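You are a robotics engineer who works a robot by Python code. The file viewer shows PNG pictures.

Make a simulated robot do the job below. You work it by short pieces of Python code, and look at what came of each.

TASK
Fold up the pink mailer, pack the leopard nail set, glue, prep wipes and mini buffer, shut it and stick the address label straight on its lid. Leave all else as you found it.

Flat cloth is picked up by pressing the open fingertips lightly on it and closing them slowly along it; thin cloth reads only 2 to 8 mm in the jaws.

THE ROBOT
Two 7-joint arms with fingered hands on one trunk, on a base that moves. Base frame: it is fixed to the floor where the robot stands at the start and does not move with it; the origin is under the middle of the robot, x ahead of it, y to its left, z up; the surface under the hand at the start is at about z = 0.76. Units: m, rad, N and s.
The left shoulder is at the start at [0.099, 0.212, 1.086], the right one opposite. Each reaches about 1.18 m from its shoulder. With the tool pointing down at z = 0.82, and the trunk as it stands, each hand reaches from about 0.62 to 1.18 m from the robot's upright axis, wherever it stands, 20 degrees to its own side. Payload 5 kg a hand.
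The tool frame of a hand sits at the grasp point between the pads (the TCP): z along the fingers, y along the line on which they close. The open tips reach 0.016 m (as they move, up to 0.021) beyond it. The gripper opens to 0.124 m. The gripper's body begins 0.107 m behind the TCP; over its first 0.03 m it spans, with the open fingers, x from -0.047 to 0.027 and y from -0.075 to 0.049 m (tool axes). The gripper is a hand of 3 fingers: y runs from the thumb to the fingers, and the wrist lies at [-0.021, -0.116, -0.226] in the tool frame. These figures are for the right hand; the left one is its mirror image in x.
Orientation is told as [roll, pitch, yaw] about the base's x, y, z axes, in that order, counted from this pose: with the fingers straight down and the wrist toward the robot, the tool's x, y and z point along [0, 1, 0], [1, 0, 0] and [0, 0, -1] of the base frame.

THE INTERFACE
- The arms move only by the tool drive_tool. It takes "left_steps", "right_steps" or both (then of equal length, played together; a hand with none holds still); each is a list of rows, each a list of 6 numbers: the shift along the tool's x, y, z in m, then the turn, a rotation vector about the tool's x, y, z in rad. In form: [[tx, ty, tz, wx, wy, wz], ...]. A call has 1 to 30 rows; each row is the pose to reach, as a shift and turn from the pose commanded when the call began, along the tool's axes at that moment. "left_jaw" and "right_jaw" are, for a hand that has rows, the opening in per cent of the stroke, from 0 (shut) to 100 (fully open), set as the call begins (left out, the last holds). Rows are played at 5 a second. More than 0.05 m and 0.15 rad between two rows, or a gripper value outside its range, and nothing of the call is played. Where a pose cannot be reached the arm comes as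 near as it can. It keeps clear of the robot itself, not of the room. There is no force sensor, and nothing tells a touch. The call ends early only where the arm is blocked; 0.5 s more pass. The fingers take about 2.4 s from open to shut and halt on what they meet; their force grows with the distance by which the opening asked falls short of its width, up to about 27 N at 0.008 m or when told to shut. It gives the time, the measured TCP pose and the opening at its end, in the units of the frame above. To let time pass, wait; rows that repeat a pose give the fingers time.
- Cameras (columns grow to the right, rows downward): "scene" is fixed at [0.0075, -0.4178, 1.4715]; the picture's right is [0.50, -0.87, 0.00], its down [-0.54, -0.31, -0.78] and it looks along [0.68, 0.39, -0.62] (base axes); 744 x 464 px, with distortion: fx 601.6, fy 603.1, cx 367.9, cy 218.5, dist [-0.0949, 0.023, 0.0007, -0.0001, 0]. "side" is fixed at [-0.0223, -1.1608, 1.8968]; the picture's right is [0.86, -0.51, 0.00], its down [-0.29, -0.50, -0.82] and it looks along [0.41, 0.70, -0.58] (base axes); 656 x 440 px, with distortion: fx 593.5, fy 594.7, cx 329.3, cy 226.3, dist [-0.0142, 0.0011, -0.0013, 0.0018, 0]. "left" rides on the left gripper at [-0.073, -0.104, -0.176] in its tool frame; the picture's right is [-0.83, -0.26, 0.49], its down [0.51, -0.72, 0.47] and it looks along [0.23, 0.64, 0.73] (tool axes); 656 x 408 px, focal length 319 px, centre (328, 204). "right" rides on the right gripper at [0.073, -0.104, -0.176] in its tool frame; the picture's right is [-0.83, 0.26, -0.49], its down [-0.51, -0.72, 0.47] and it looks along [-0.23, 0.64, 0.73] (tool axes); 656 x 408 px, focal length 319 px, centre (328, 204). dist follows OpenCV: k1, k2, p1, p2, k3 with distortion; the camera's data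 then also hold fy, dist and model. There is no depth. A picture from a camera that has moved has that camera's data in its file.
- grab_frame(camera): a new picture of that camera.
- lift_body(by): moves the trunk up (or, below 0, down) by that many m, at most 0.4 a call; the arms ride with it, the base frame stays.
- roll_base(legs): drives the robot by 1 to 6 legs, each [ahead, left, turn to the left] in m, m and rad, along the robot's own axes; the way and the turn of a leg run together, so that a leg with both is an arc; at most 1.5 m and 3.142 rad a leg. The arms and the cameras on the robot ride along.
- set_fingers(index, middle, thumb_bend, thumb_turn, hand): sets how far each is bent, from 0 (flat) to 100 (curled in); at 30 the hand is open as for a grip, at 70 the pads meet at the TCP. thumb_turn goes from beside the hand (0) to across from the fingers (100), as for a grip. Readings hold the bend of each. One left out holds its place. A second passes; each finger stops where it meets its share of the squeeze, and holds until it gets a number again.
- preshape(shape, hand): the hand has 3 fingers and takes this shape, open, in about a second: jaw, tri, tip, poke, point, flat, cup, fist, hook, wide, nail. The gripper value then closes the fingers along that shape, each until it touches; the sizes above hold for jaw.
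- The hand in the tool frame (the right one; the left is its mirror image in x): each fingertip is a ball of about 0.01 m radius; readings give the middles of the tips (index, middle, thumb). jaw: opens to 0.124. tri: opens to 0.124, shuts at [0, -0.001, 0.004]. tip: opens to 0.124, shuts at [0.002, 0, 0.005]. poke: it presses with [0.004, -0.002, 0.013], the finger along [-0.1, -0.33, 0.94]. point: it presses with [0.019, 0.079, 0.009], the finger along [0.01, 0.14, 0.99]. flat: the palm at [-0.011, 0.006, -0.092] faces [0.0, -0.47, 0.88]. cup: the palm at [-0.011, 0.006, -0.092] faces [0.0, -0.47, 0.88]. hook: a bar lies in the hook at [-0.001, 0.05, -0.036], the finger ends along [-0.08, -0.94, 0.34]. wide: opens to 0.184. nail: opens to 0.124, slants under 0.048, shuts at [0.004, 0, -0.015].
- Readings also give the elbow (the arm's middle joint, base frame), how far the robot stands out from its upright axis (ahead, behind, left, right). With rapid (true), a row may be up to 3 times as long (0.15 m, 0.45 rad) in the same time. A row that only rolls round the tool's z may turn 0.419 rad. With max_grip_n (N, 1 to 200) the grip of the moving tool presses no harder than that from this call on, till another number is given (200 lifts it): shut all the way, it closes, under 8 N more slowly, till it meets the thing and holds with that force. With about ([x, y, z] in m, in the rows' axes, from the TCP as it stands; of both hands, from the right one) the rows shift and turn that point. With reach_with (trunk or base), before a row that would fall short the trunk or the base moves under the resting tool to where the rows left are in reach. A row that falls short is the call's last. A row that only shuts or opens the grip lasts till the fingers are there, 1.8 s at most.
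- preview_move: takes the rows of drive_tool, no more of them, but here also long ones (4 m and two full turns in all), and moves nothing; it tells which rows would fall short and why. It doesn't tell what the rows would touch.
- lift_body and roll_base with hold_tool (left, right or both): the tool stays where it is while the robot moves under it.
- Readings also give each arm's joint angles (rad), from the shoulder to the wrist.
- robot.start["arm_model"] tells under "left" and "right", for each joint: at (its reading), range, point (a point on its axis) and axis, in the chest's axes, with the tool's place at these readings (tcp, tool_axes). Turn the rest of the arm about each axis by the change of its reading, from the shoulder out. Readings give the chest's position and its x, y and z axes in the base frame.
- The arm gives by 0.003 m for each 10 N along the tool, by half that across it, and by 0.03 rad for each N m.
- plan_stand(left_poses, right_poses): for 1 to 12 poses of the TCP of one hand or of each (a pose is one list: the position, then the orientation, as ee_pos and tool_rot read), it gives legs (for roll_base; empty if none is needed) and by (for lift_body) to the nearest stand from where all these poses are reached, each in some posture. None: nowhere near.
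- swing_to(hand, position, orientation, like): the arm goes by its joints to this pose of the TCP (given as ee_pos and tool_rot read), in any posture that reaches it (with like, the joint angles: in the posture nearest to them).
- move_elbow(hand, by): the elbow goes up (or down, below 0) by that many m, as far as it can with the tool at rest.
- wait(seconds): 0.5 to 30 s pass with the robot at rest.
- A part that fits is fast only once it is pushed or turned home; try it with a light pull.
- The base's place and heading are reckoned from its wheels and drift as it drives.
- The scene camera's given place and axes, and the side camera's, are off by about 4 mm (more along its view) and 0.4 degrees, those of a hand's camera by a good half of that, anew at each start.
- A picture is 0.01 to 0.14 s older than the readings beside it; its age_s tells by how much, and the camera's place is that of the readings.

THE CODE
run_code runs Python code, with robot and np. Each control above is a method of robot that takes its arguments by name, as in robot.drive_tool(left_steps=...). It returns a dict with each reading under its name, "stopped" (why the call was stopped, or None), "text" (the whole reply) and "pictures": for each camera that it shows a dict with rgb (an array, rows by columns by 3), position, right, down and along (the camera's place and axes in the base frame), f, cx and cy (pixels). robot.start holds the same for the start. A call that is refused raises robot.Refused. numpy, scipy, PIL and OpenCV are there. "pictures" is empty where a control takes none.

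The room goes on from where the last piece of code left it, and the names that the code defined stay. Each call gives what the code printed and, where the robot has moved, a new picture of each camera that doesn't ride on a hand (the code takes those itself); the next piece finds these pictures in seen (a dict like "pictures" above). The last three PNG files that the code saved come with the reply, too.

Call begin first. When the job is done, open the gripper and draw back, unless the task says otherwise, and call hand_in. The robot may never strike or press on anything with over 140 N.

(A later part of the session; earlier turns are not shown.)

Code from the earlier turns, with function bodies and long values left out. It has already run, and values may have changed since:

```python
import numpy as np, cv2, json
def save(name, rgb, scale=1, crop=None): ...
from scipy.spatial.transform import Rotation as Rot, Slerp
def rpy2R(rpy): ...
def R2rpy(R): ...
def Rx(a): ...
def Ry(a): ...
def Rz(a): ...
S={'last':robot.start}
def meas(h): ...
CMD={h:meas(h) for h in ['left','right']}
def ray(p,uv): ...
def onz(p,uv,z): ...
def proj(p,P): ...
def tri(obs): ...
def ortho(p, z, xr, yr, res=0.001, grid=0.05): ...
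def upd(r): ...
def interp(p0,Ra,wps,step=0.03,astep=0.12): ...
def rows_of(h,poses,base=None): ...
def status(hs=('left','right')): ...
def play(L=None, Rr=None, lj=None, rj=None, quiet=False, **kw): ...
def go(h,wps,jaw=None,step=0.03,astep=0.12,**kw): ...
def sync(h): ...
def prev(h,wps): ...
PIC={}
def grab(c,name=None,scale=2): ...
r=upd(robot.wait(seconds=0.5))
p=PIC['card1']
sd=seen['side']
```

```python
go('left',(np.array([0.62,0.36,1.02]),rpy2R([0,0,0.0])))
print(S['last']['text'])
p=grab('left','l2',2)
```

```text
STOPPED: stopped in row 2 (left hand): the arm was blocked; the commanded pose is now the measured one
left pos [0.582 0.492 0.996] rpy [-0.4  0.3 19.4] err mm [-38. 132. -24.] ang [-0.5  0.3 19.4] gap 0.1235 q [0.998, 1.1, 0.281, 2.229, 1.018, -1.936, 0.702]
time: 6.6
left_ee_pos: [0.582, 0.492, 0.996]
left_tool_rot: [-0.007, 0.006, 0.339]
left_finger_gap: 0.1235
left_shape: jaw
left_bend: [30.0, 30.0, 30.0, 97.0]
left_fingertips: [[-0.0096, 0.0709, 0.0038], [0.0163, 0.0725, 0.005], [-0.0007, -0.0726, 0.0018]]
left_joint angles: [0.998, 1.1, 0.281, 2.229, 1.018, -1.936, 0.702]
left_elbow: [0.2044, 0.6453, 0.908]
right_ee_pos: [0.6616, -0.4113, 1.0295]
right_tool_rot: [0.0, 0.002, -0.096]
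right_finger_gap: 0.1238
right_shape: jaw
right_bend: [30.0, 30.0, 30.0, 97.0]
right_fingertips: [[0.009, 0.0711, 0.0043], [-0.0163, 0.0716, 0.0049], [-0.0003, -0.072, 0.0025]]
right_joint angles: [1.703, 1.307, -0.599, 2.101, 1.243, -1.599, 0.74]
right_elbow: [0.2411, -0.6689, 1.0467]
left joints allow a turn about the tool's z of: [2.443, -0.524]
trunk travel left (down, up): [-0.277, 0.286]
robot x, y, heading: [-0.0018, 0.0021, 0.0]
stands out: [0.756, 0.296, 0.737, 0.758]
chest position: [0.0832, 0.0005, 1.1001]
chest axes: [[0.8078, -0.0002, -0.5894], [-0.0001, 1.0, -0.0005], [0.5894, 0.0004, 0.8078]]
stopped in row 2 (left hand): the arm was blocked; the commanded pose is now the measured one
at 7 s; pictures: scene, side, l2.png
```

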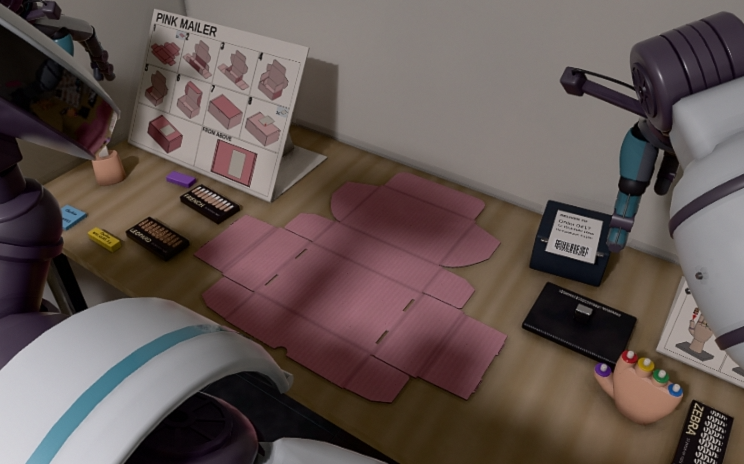

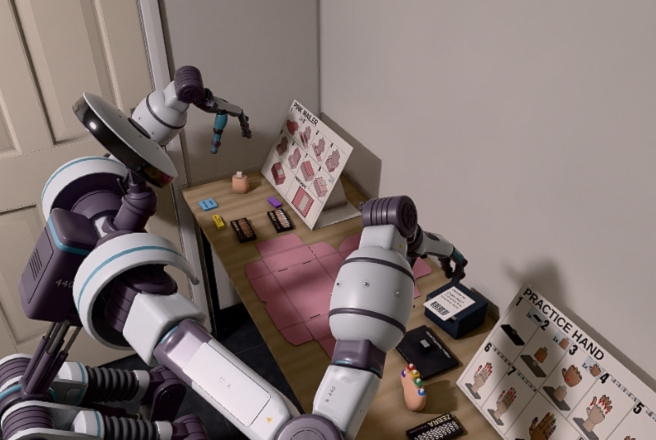

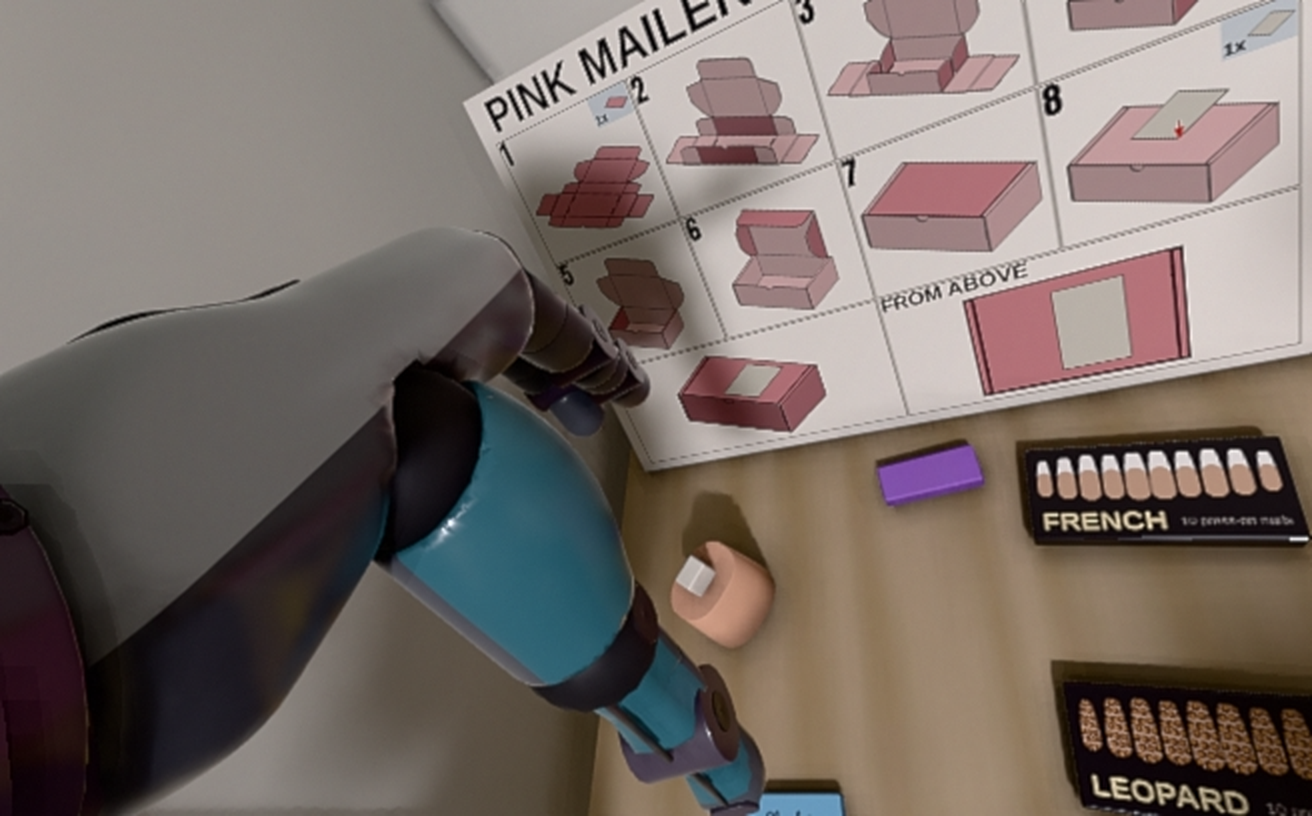

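```python
s0=robot.start['pictures']['side']
save('h0.png',s0['rgb'],8,(100,70,220,190))
save('h1.png',seen['side']['rgb'],8,(100,70,220,190))
def onplane(p,uv,P0,n):
    v=ray(p,uv);o=np.array(p['position']);t=((np.array(P0)-o)@n)/(v@n);return o+v*t[:,None]
n=np.array([np.sin(0.06),np.cos(0.06),0])
for off in (0.0,0.02,-0.04):
    print(off,onplane(s0,[[135,108],[143,135],[125,122],[160,60],[172,60]],[0.45,0.70+off,0],n))
```

```text
0.0 [[0.3448 0.7063 1.0954]
 [0.3531 0.7058 0.9965]
 [0.3048 0.7087 1.0545]
 [0.45   0.7    1.2376]
 [0.4878 0.6977 1.2313]]
0.02 [[0.3487 0.7261 1.0869]
 [0.357  0.7256 0.987 ]
 [0.3083 0.7285 1.0456]
 [0.455  0.7197 1.2306]
 [0.4932 0.7174 1.2243]]
-0.04 [[0.3371 0.6668 1.1123]
 [0.3451 0.6663 1.0155]
 [0.2979 0.6691 1.0723]
 [0.44   0.6606 1.2515]
 [0.477  0.6584 1.2454]]
at 7 s; pictures: h0.png, h1.png
```

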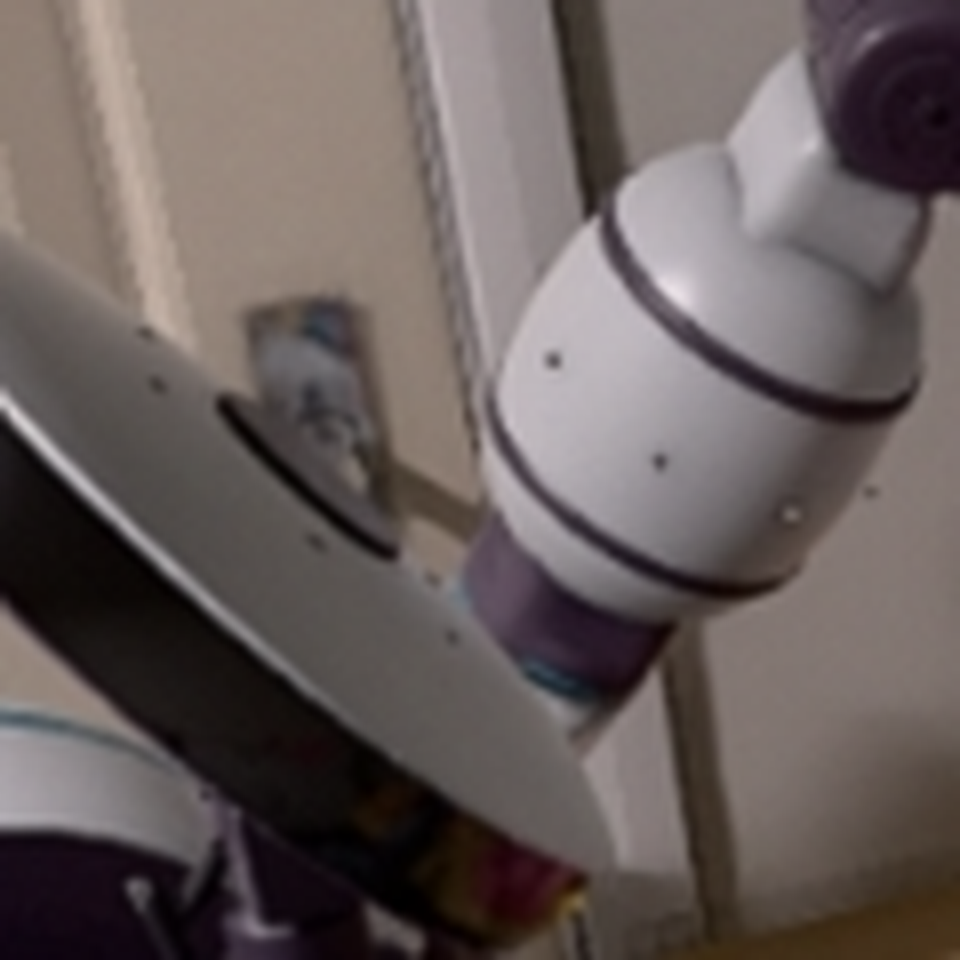

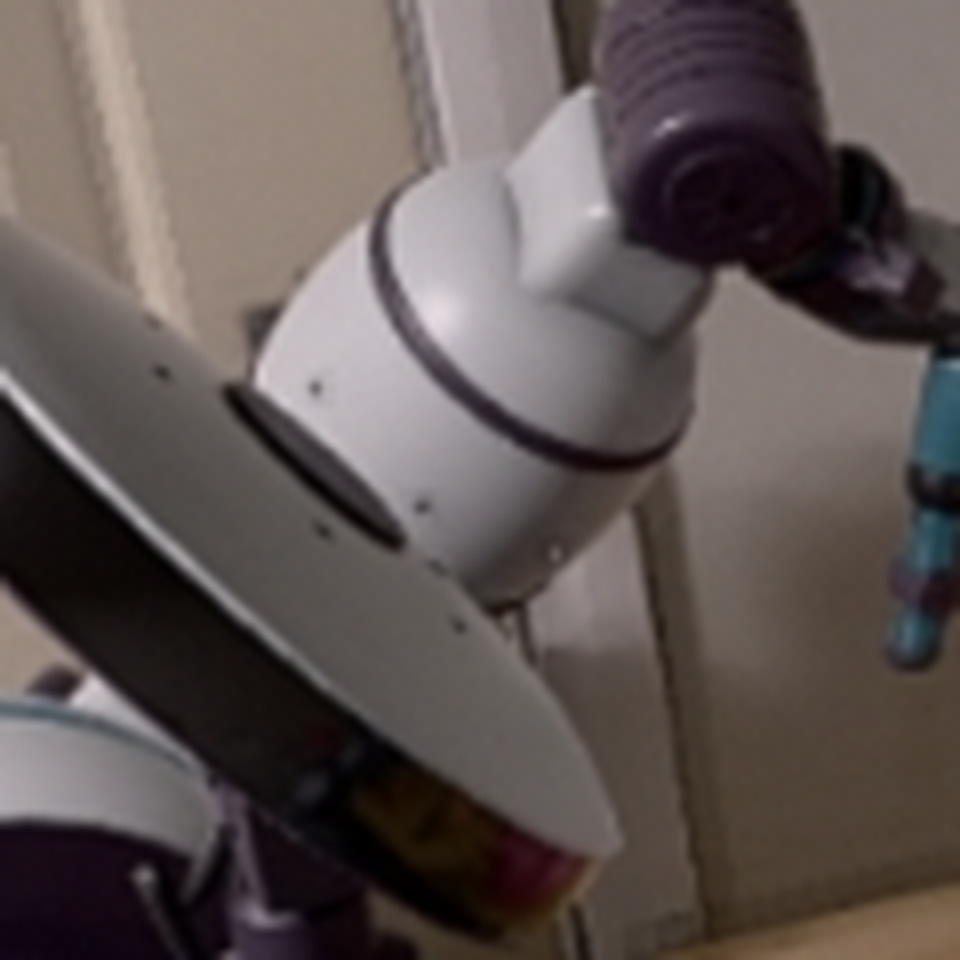

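```python
r=upd(robot.roll_base(legs=[[0,-0.07,0]])); print(r['text']); sync('left'); sync('right')
```

```text
time: 8.2
left_ee_pos: [0.5824, 0.4238, 0.9984]
left_tool_rot: [-0.005, 0.006, 0.339]
left_finger_gap: 0.1235
left_shape: jaw
left_bend: [30.0, 30.0, 30.0, 97.0]
left_fingertips: [[-0.0096, 0.0709, 0.0038], [0.0163, 0.0725, 0.005], [-0.0007, -0.0726, 0.0018]]
left_joint angles: [0.998, 1.1, 0.281, 2.229, 1.018, -1.936, 0.702]
left_elbow: [0.2065, 0.5763, 0.9068]
right_ee_pos: [0.6619, -0.4813, 1.0308]
right_tool_rot: [0.001, 0.0, -0.098]
right_finger_gap: 0.1238
right_shape: jaw
right_bend: [30.0, 30.0, 30.0, 97.0]
right_fingertips: [[0.009, 0.0711, 0.0043], [-0.0163, 0.0716, 0.0049], [-0.0003, -0.072, 0.0025]]
right_joint angles: [1.703, 1.307, -0.599, 2.101, 1.243, -1.597, 0.74]
right_elbow: [0.2377, -0.7344, 1.0456]
trunk travel left (down, up): [-0.277, 0.286]
robot x, y, heading: [0.0003, -0.0658, 0.001]
stands out: [0.755, 0.297, 0.736, 0.76]
chest position: [0.0828, -0.067, 1.1004]
chest axes: [[0.8084, 0.0003, -0.5886], [0.0001, 1.0, 0.0007], [0.5886, -0.0006, 0.8084]]
at 8 s; pictures: scene, side
```

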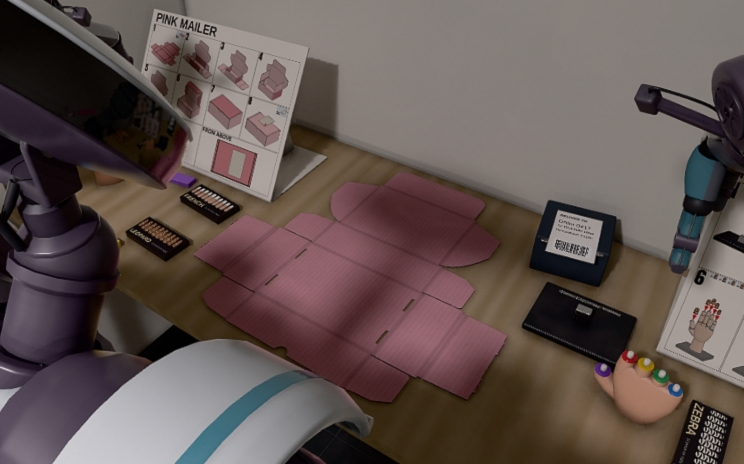

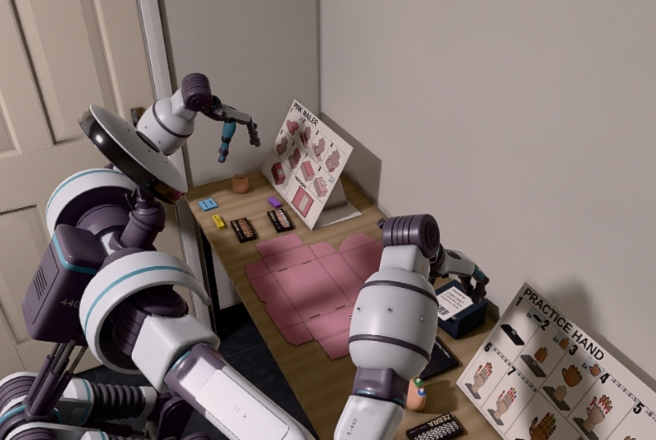

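```python
go('left',(np.array([0.66,0.40,1.06]),rpy2R([0,-0.15,0.15])),step=0.02)
print(S['last']['left_elbow'])
p=grab('left','card2',0)
save('card2.png',p['rgb'],3.5,(240,0,656,300))
go('right',(np.array([0.68,-0.35,1.03]),rpy2R([0,0,0])))
p=grab('right','r2',2)
```

```text
left pos [0.6598 0.4029 1.0589] rpy [-0.  -8.4  8.5] err mm [-0.2  2.9 -1.1] ang [-0.   0.2 -0.1] gap 0.1235 q [1.323, 1.25, -0.084, 2.112, 1.112, -1.635, 0.639]
[0.2244, 0.5988, 0.9915]
right pos [ 0.6806 -0.3515  1.0278] rpy [0.  0.  0.1] err mm [ 0.6 -1.5 -2.2] ang [-0.   0.   0.1] gap 0.1238 q [1.819, 1.04, -0.682, 2.145, 1.152, -1.749, 0.846]
at 12 s; pictures: scene, side, card2.png, r2.png
```

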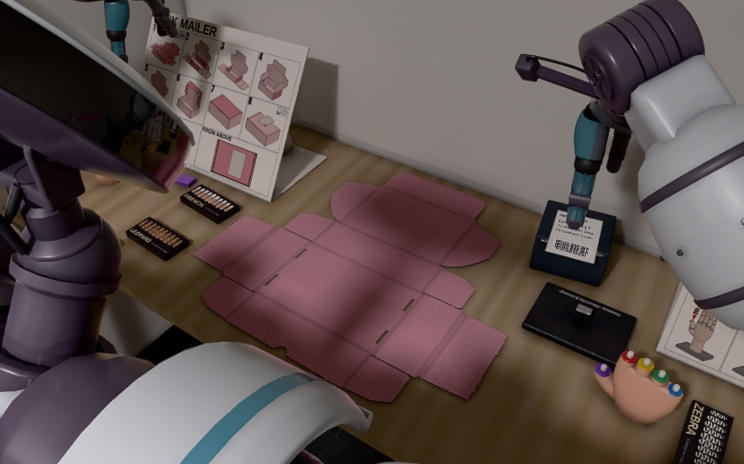

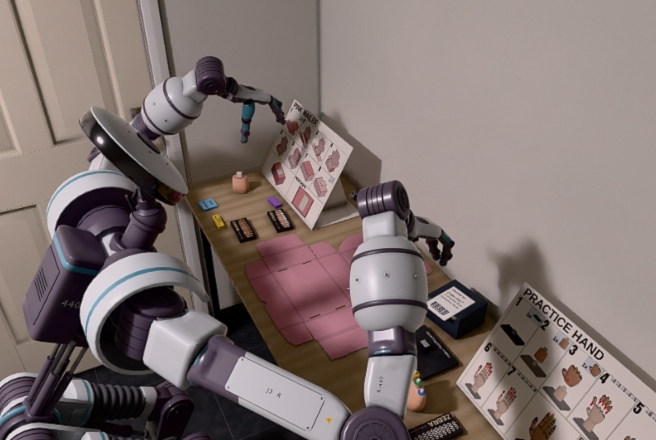

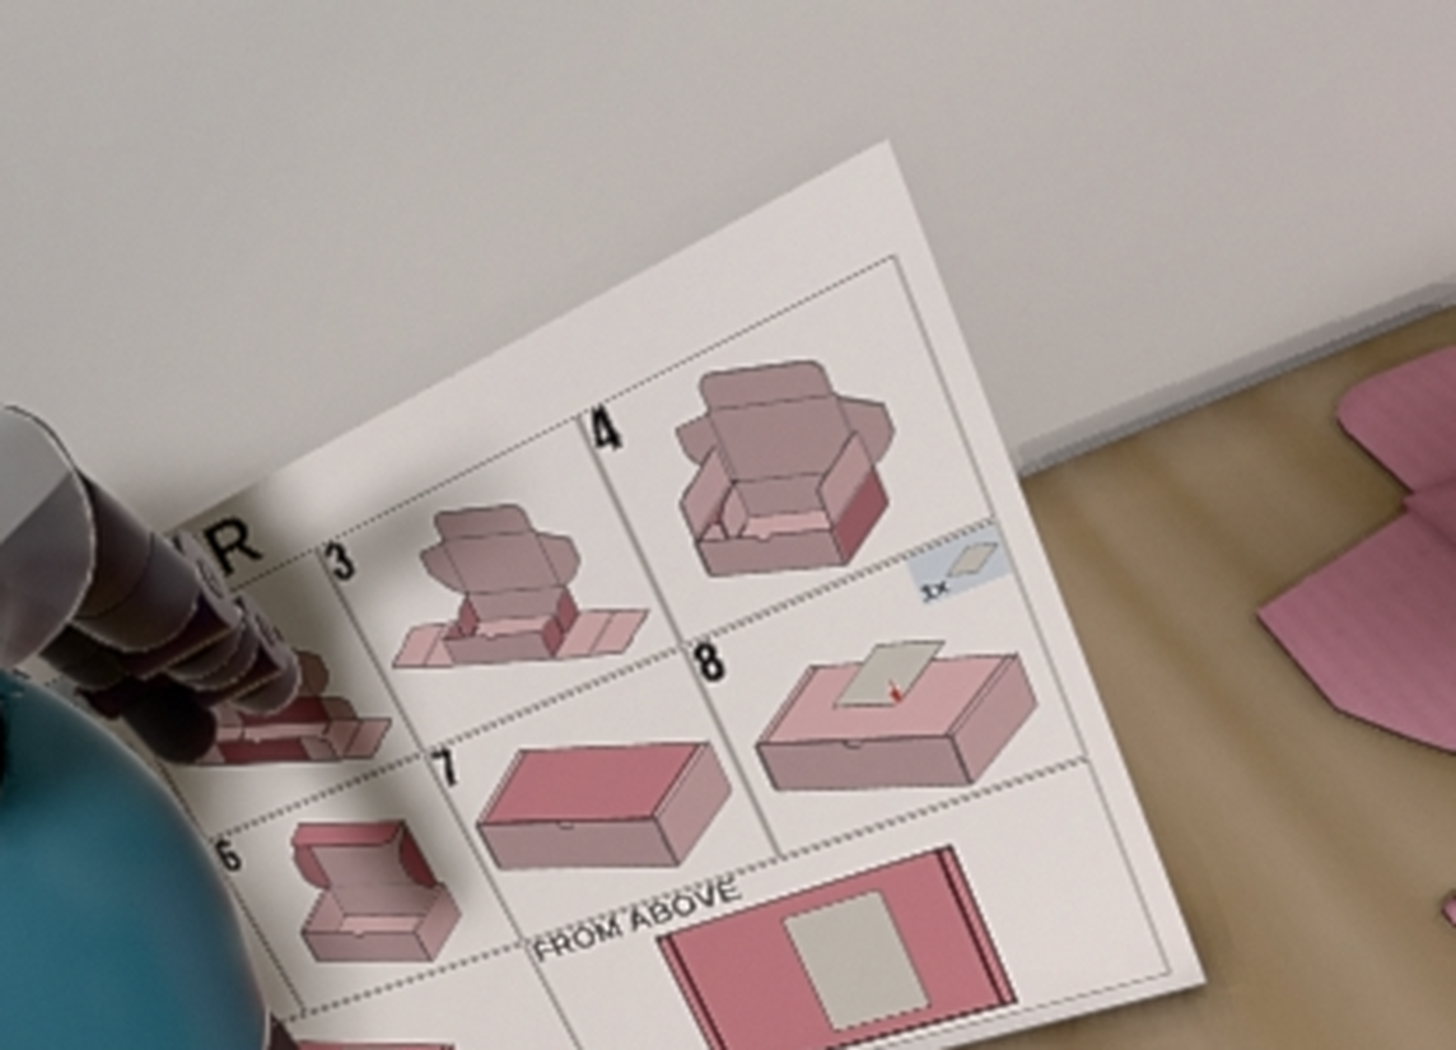

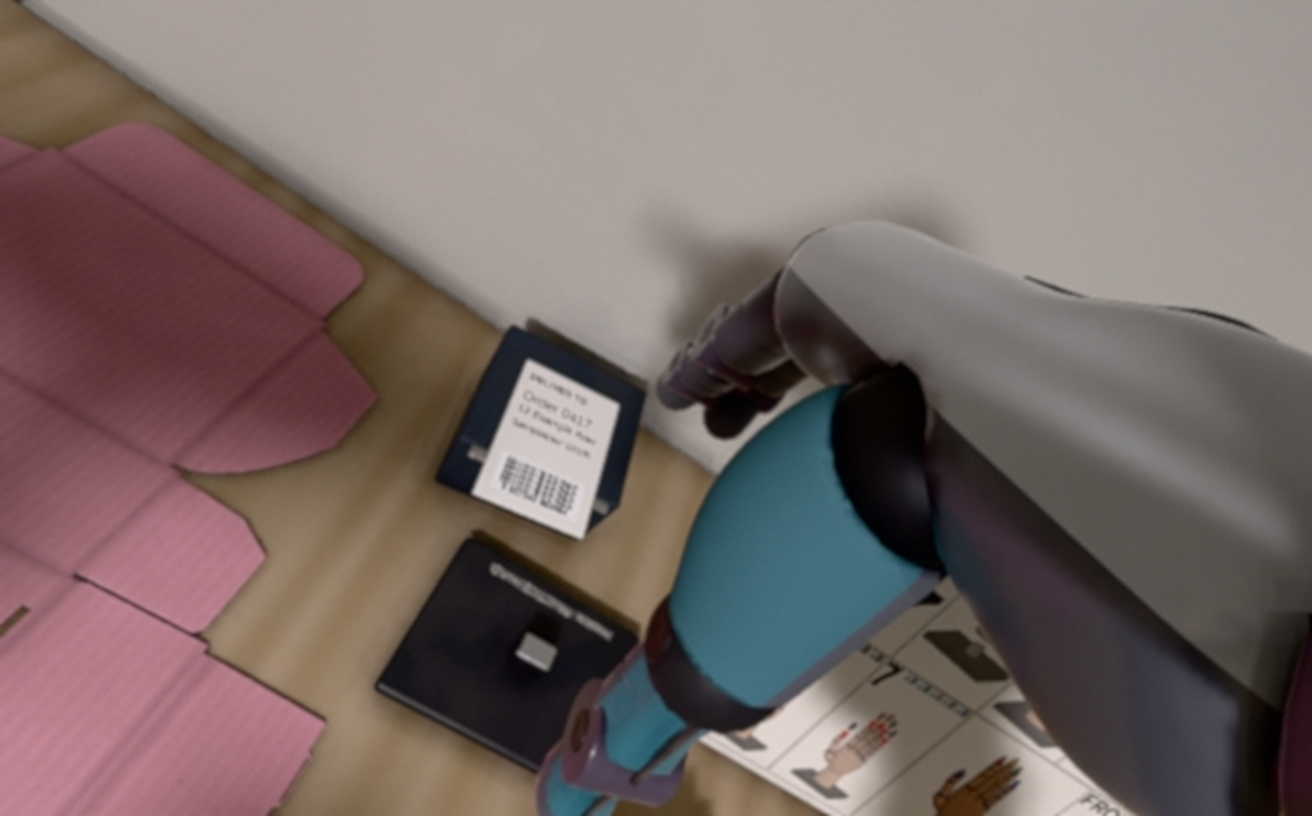

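```python
go('left',(np.array([0.70,0.22,1.04]),rpy2R([0,0,0])),step=0.025)
print(S['last']['left_elbow'])
p=grab('left','l3',2)
r=upd(robot.roll_base(legs=[[-0.2,0,0]])); print(r['text']); sync('left'); sync('right')
p=grab('left','l4',2)
p=grab('right','r4',2)
```

```text
left pos [0.7003 0.2199 1.0404] rpy [0.2 0.1 0.2] err mm [ 0.3 -0.1  0.4] ang [0.2 0.1 0.2] gap 0.1235 q [1.787, 0.969, -0.625, 2.087, 1.101, -1.803, 0.794]
[0.3736, 0.5264, 1.0006]
time: 16.5
left_ee_pos: [0.5067, 0.2252, 1.0393]
left_tool_rot: [0.001, 0.001, 0.011]
left_finger_gap: 0.1235
left_shape: jaw
left_bend: [30.0, 30.0, 30.0, 97.0]
left_fingertips: [[-0.0096, 0.0709, 0.0038], [0.0163, 0.0725, 0.005], [-0.0007, -0.0726, 0.0018]]
left_joint angles: [1.785, 0.97, -0.621, 2.087, 1.101, -1.801, 0.794]
left_elbow: [0.1776, 0.5328, 0.9974]
right_ee_pos: [0.4913, -0.3464, 1.0276]
right_tool_rot: [0.002, 0.001, 0.006]
right_finger_gap: 0.1238
right_shape: jaw
right_bend: [30.0, 30.0, 30.0, 97.0]
right_fingertips: [[0.009, 0.0711, 0.0043], [-0.0163, 0.0716, 0.0049], [-0.0003, -0.072, 0.0025]]
right_joint angles: [1.806, 1.042, -0.686, 2.147, 1.147, -1.74, 0.848]
right_elbow: [0.1647, -0.6784, 1.0118]
trunk travel left (down, up): [-0.278, 0.285]
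robot x, y, heading: [-0.1893, -0.0653, 0.006]
stands out: [0.796, 0.296, 0.691, 0.708]
chest position: [-0.1085, -0.0655, 1.1014]
chest axes: [[0.8087, 0.0054, -0.5881], [-0.0067, 1.0, 0.0], [0.5881, 0.004, 0.8088]]
at 17 s; pictures: scene, side, l3.png, l4.png, r4.png
```

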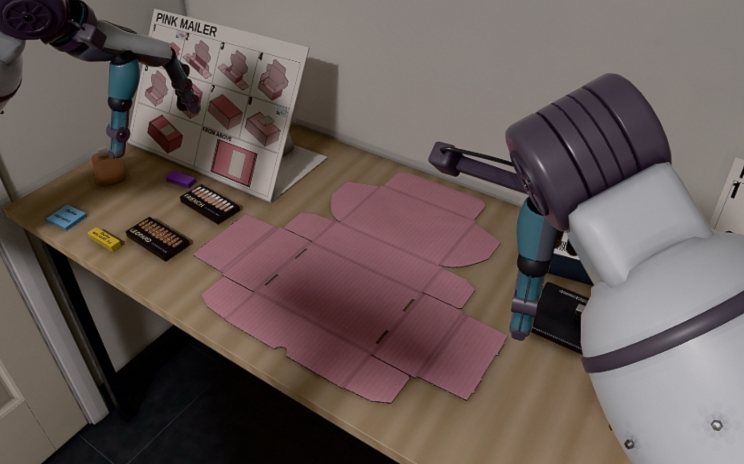

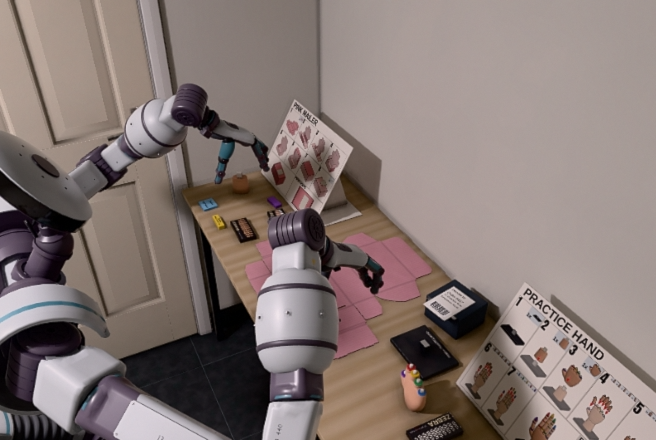

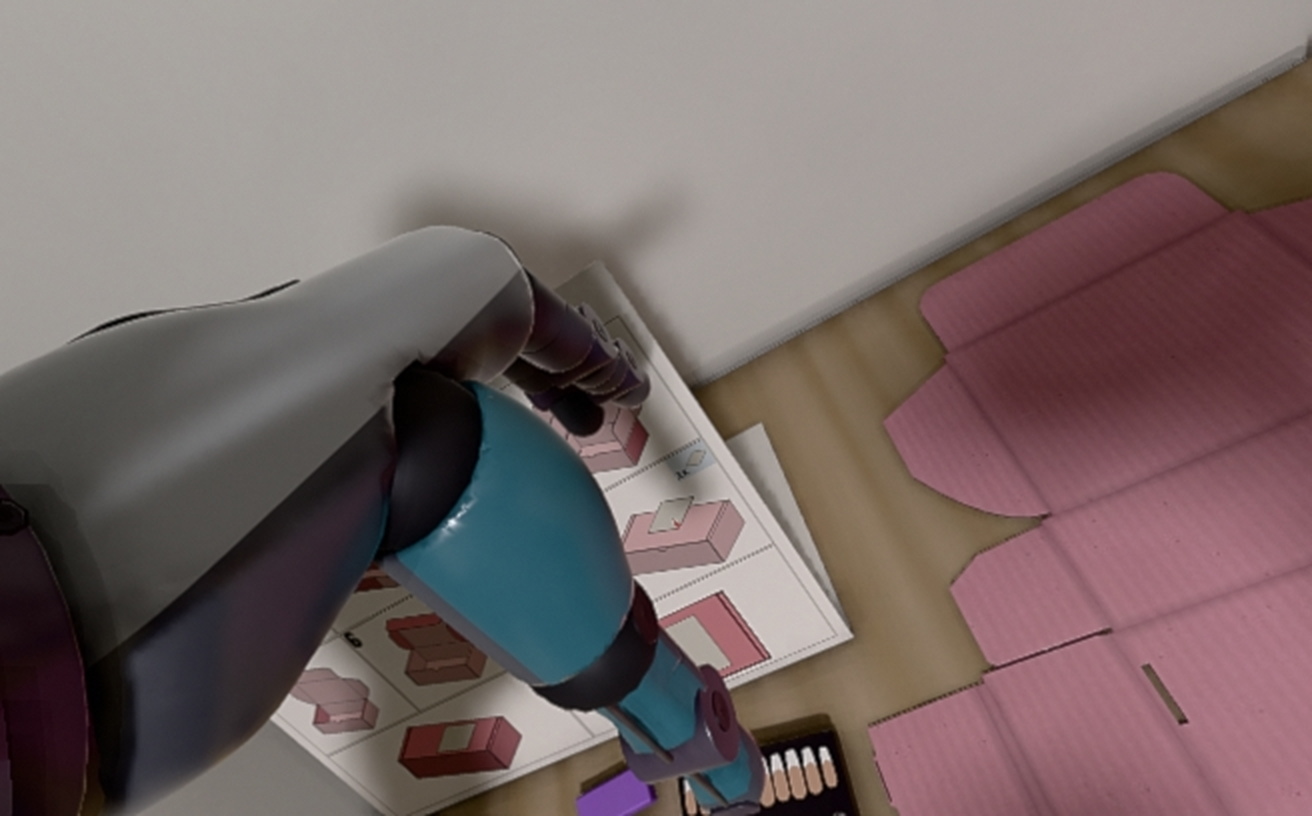

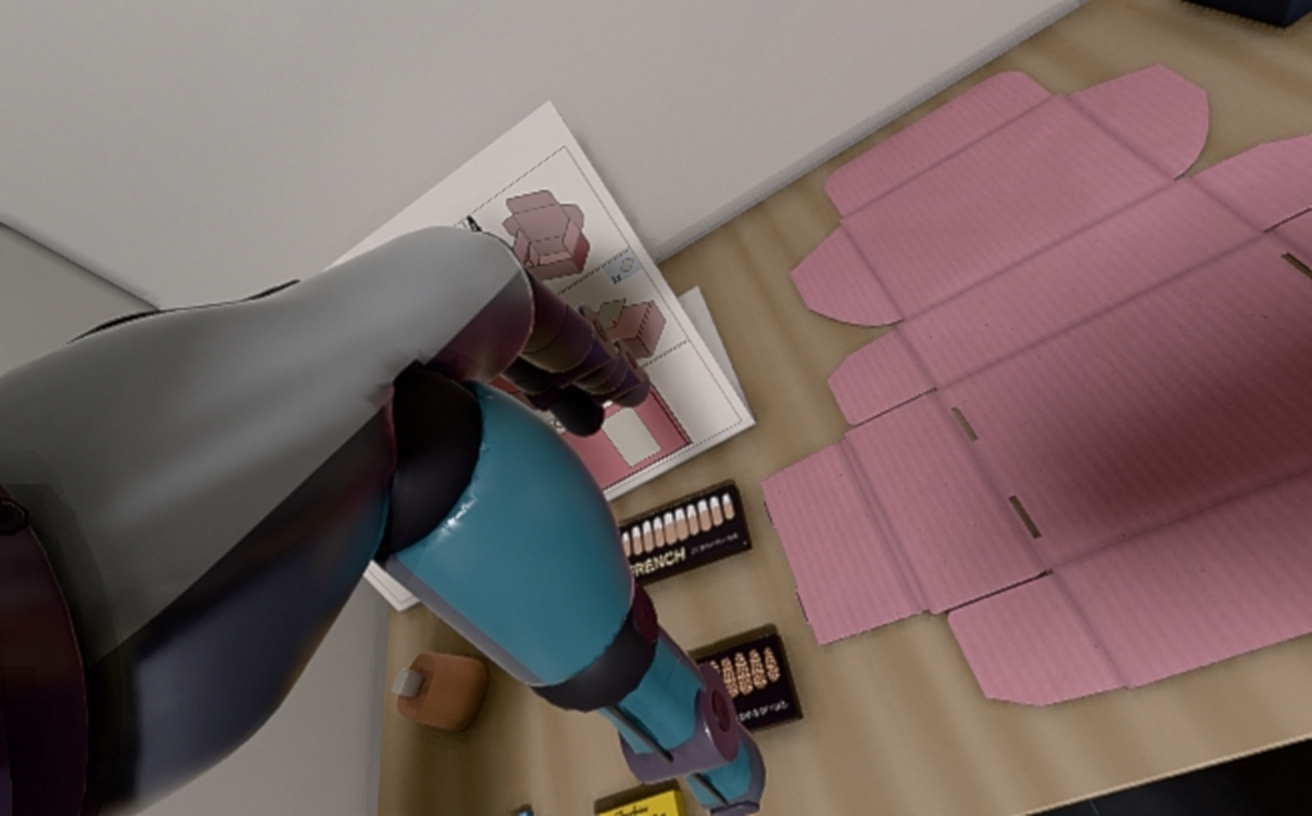

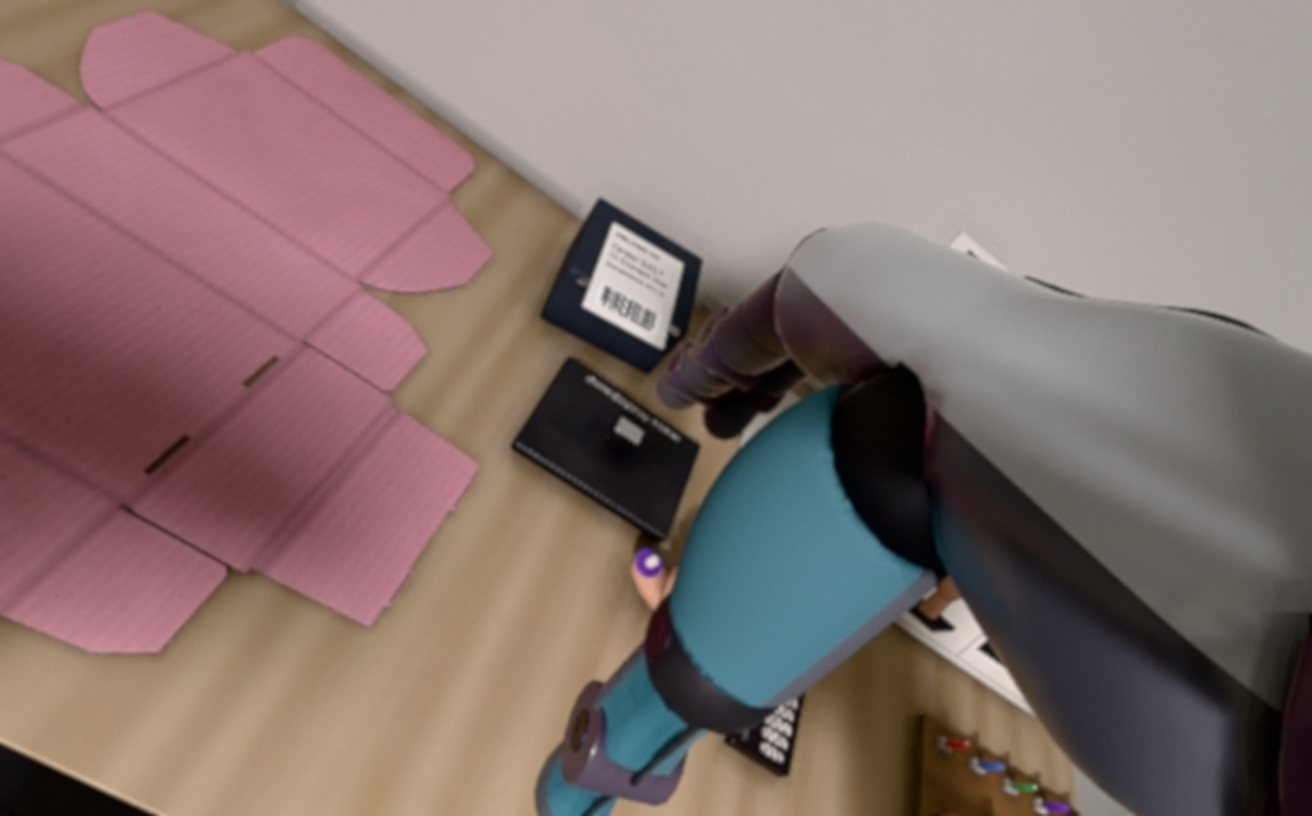

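```python
PIC['scene_flat']=seen['scene']; PIC['side_flat']=seen['side']
for nm in ['l4','r4','scene_flat']:
    save('o_'+nm+'.png',ortho(PIC[nm],0.76,(0.38,1.0),(-0.36,0.30),res=0.0005))
```

```text
at 17 s; pictures: o_l4.png, o_r4.png, o_scene_flat.png
```

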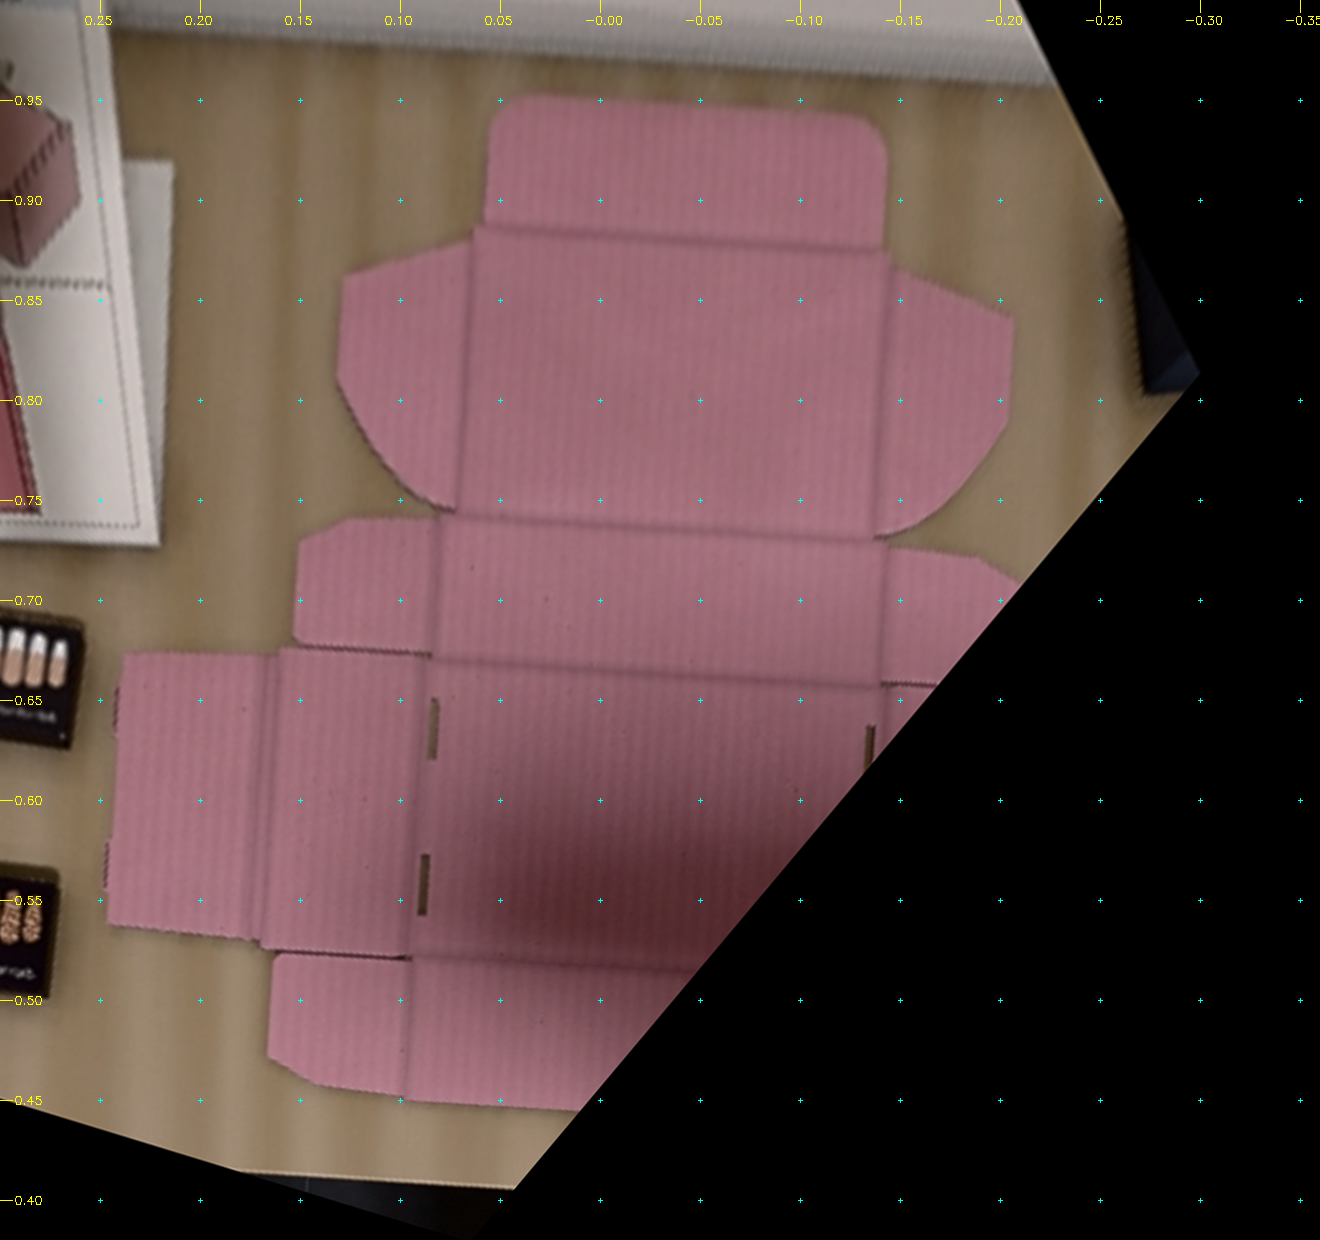

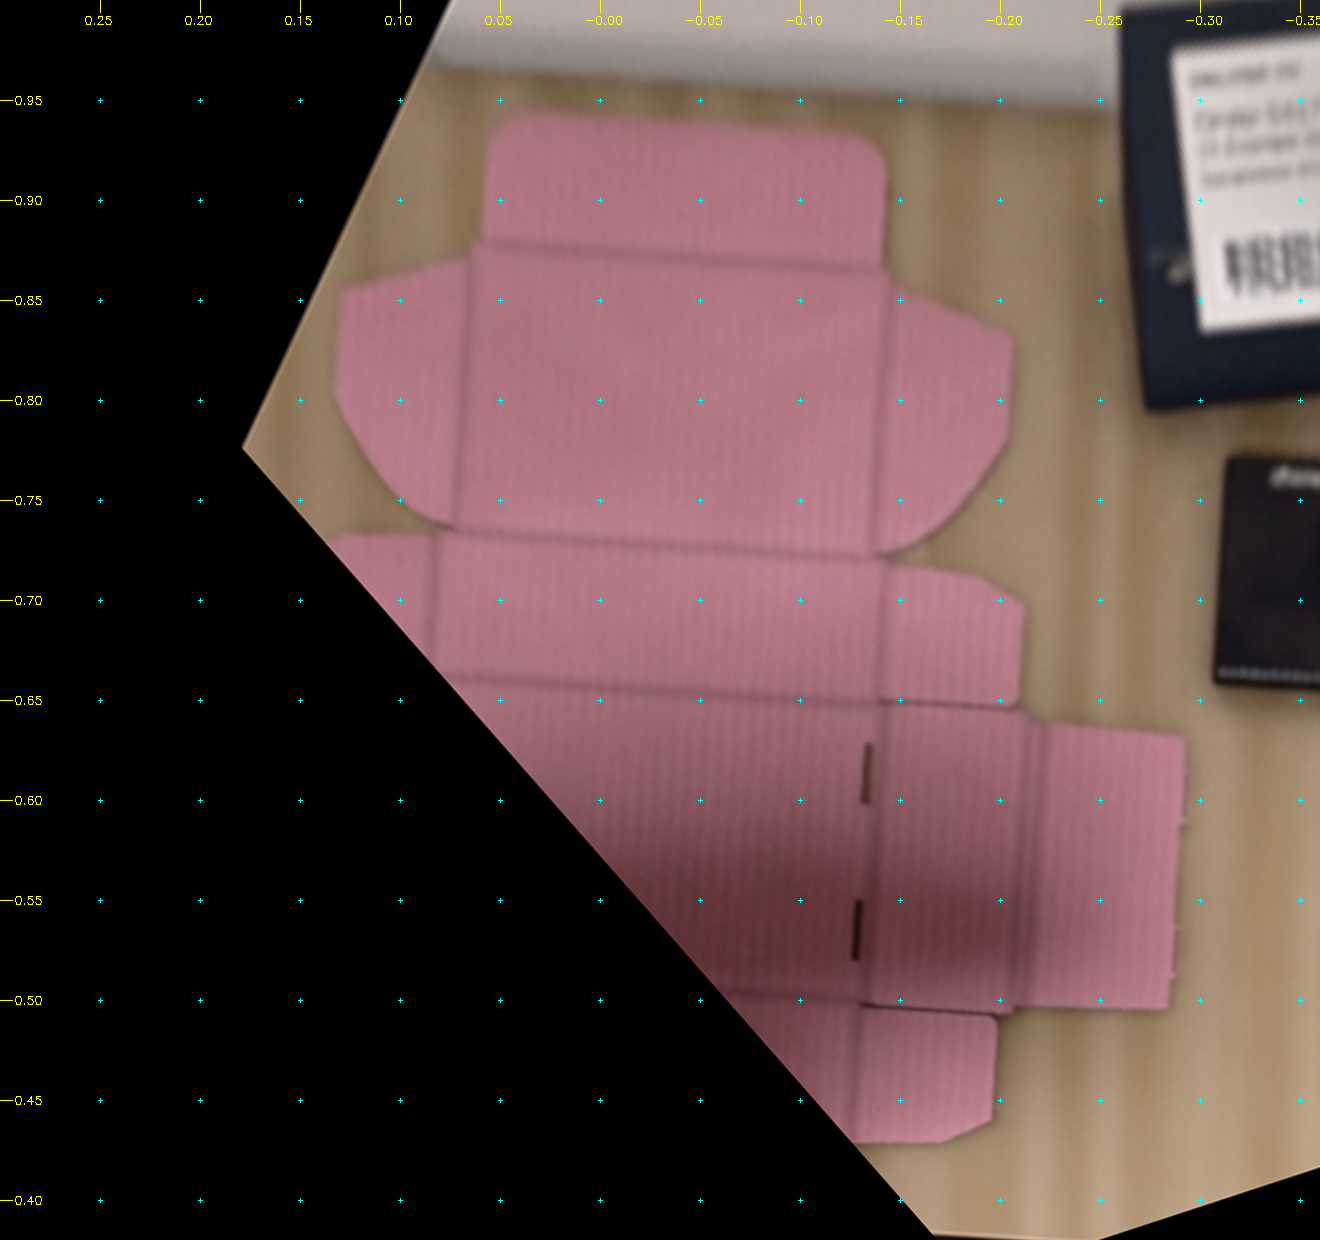

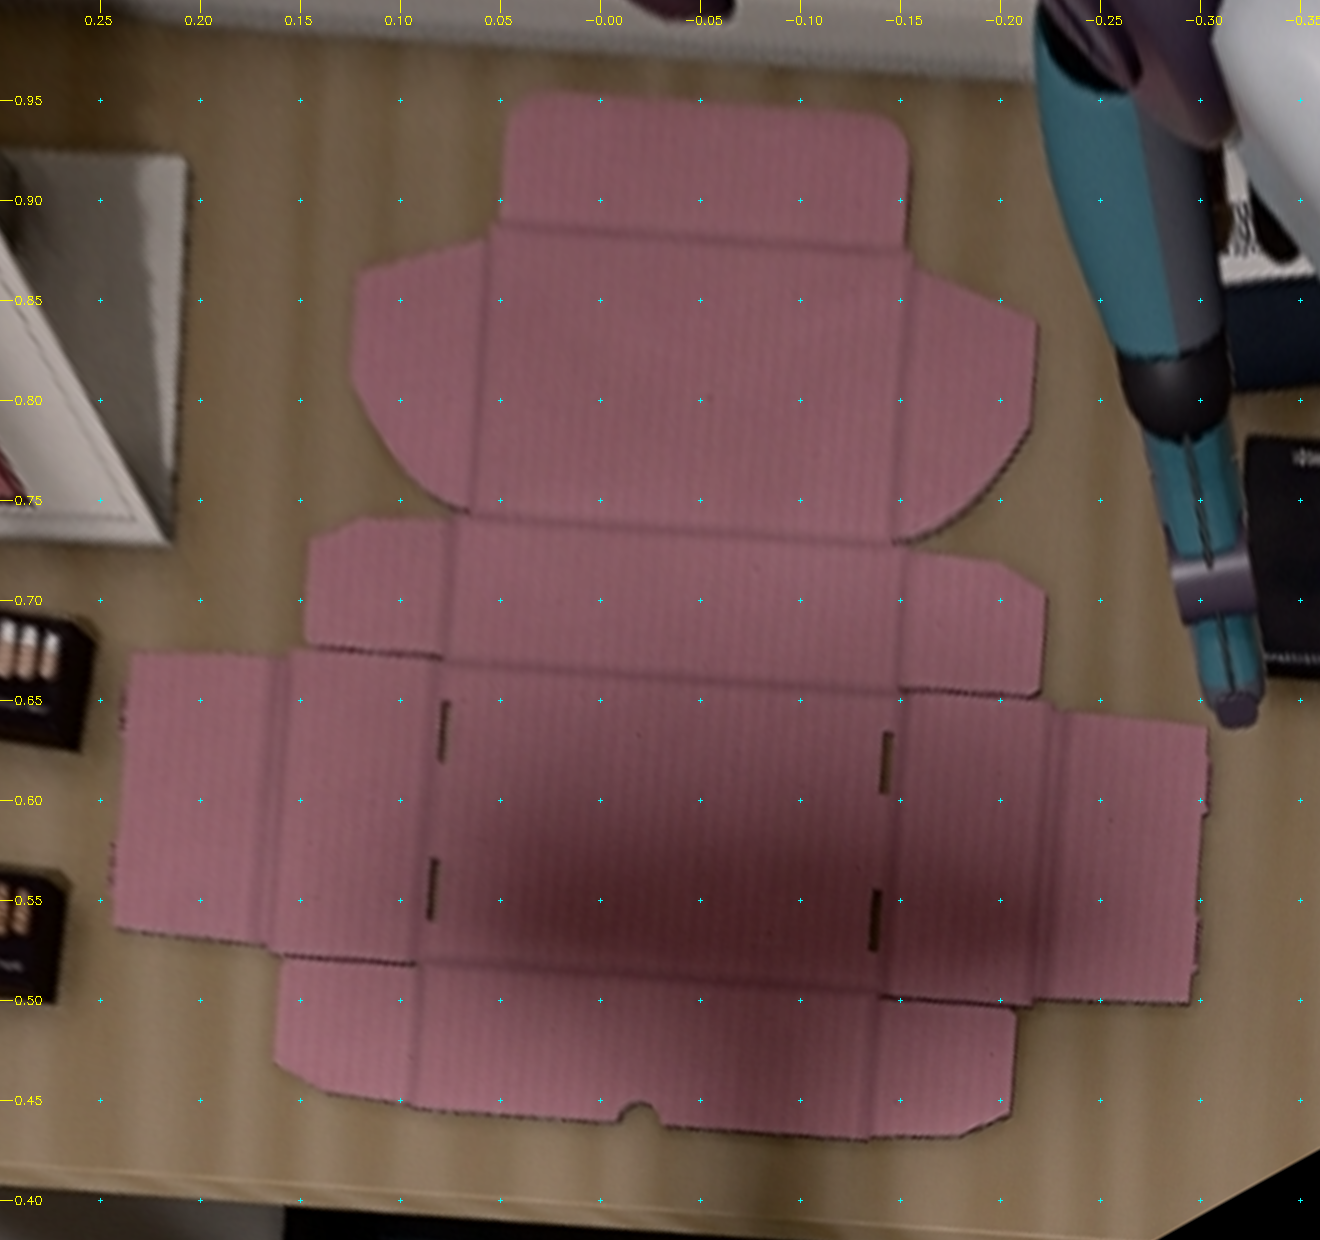

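```python
r=upd(robot.lift_body(by=0.15)); print(r['text']); sync('left'); sync('right')
```

```text
time: 18.9
left_ee_pos: [0.5081, 0.2264, 1.1876]
left_tool_rot: [-0.002, 0.002, 0.01]
left_finger_gap: 0.1235
left_shape: jaw
left_bend: [30.0, 30.0, 30.0, 97.0]
left_fingertips: [[-0.0096, 0.0709, 0.0038], [0.0163, 0.0725, 0.005], [-0.0007, -0.0726, 0.0018]]
left_joint angles: [1.573, 0.84, -0.489, 2.019, 0.997, -1.895, 0.696]
left_elbow: [0.1876, 0.4932, 1.109]
right_ee_pos: [0.4908, -0.347, 1.1759]
right_tool_rot: [0.005, 0.006, 0.009]
right_finger_gap: 0.1238
right_shape: jaw
right_bend: [30.0, 30.0, 30.0, 97.0]
right_fingertips: [[0.009, 0.0711, 0.0043], [-0.0163, 0.0716, 0.0049], [-0.0003, -0.072, 0.0025]]
right_joint angles: [1.56, 0.897, -0.515, 2.077, 1.042, -1.862, 0.747]
right_elbow: [0.173, -0.6366, 1.1138]
trunk travel left (down, up): [-0.428, 0.135]
robot x, y, heading: [-0.1894, -0.0653, 0.006]
stands out: [0.797, 0.26, 0.654, 0.672]
chest position: [-0.1347, -0.0655, 1.2426]
chest axes: [[0.8853, 0.0059, -0.465], [-0.0067, 1.0, -0.0001], [0.4649, 0.0032, 0.8853]]
at 19 s; pictures: scene, side
```

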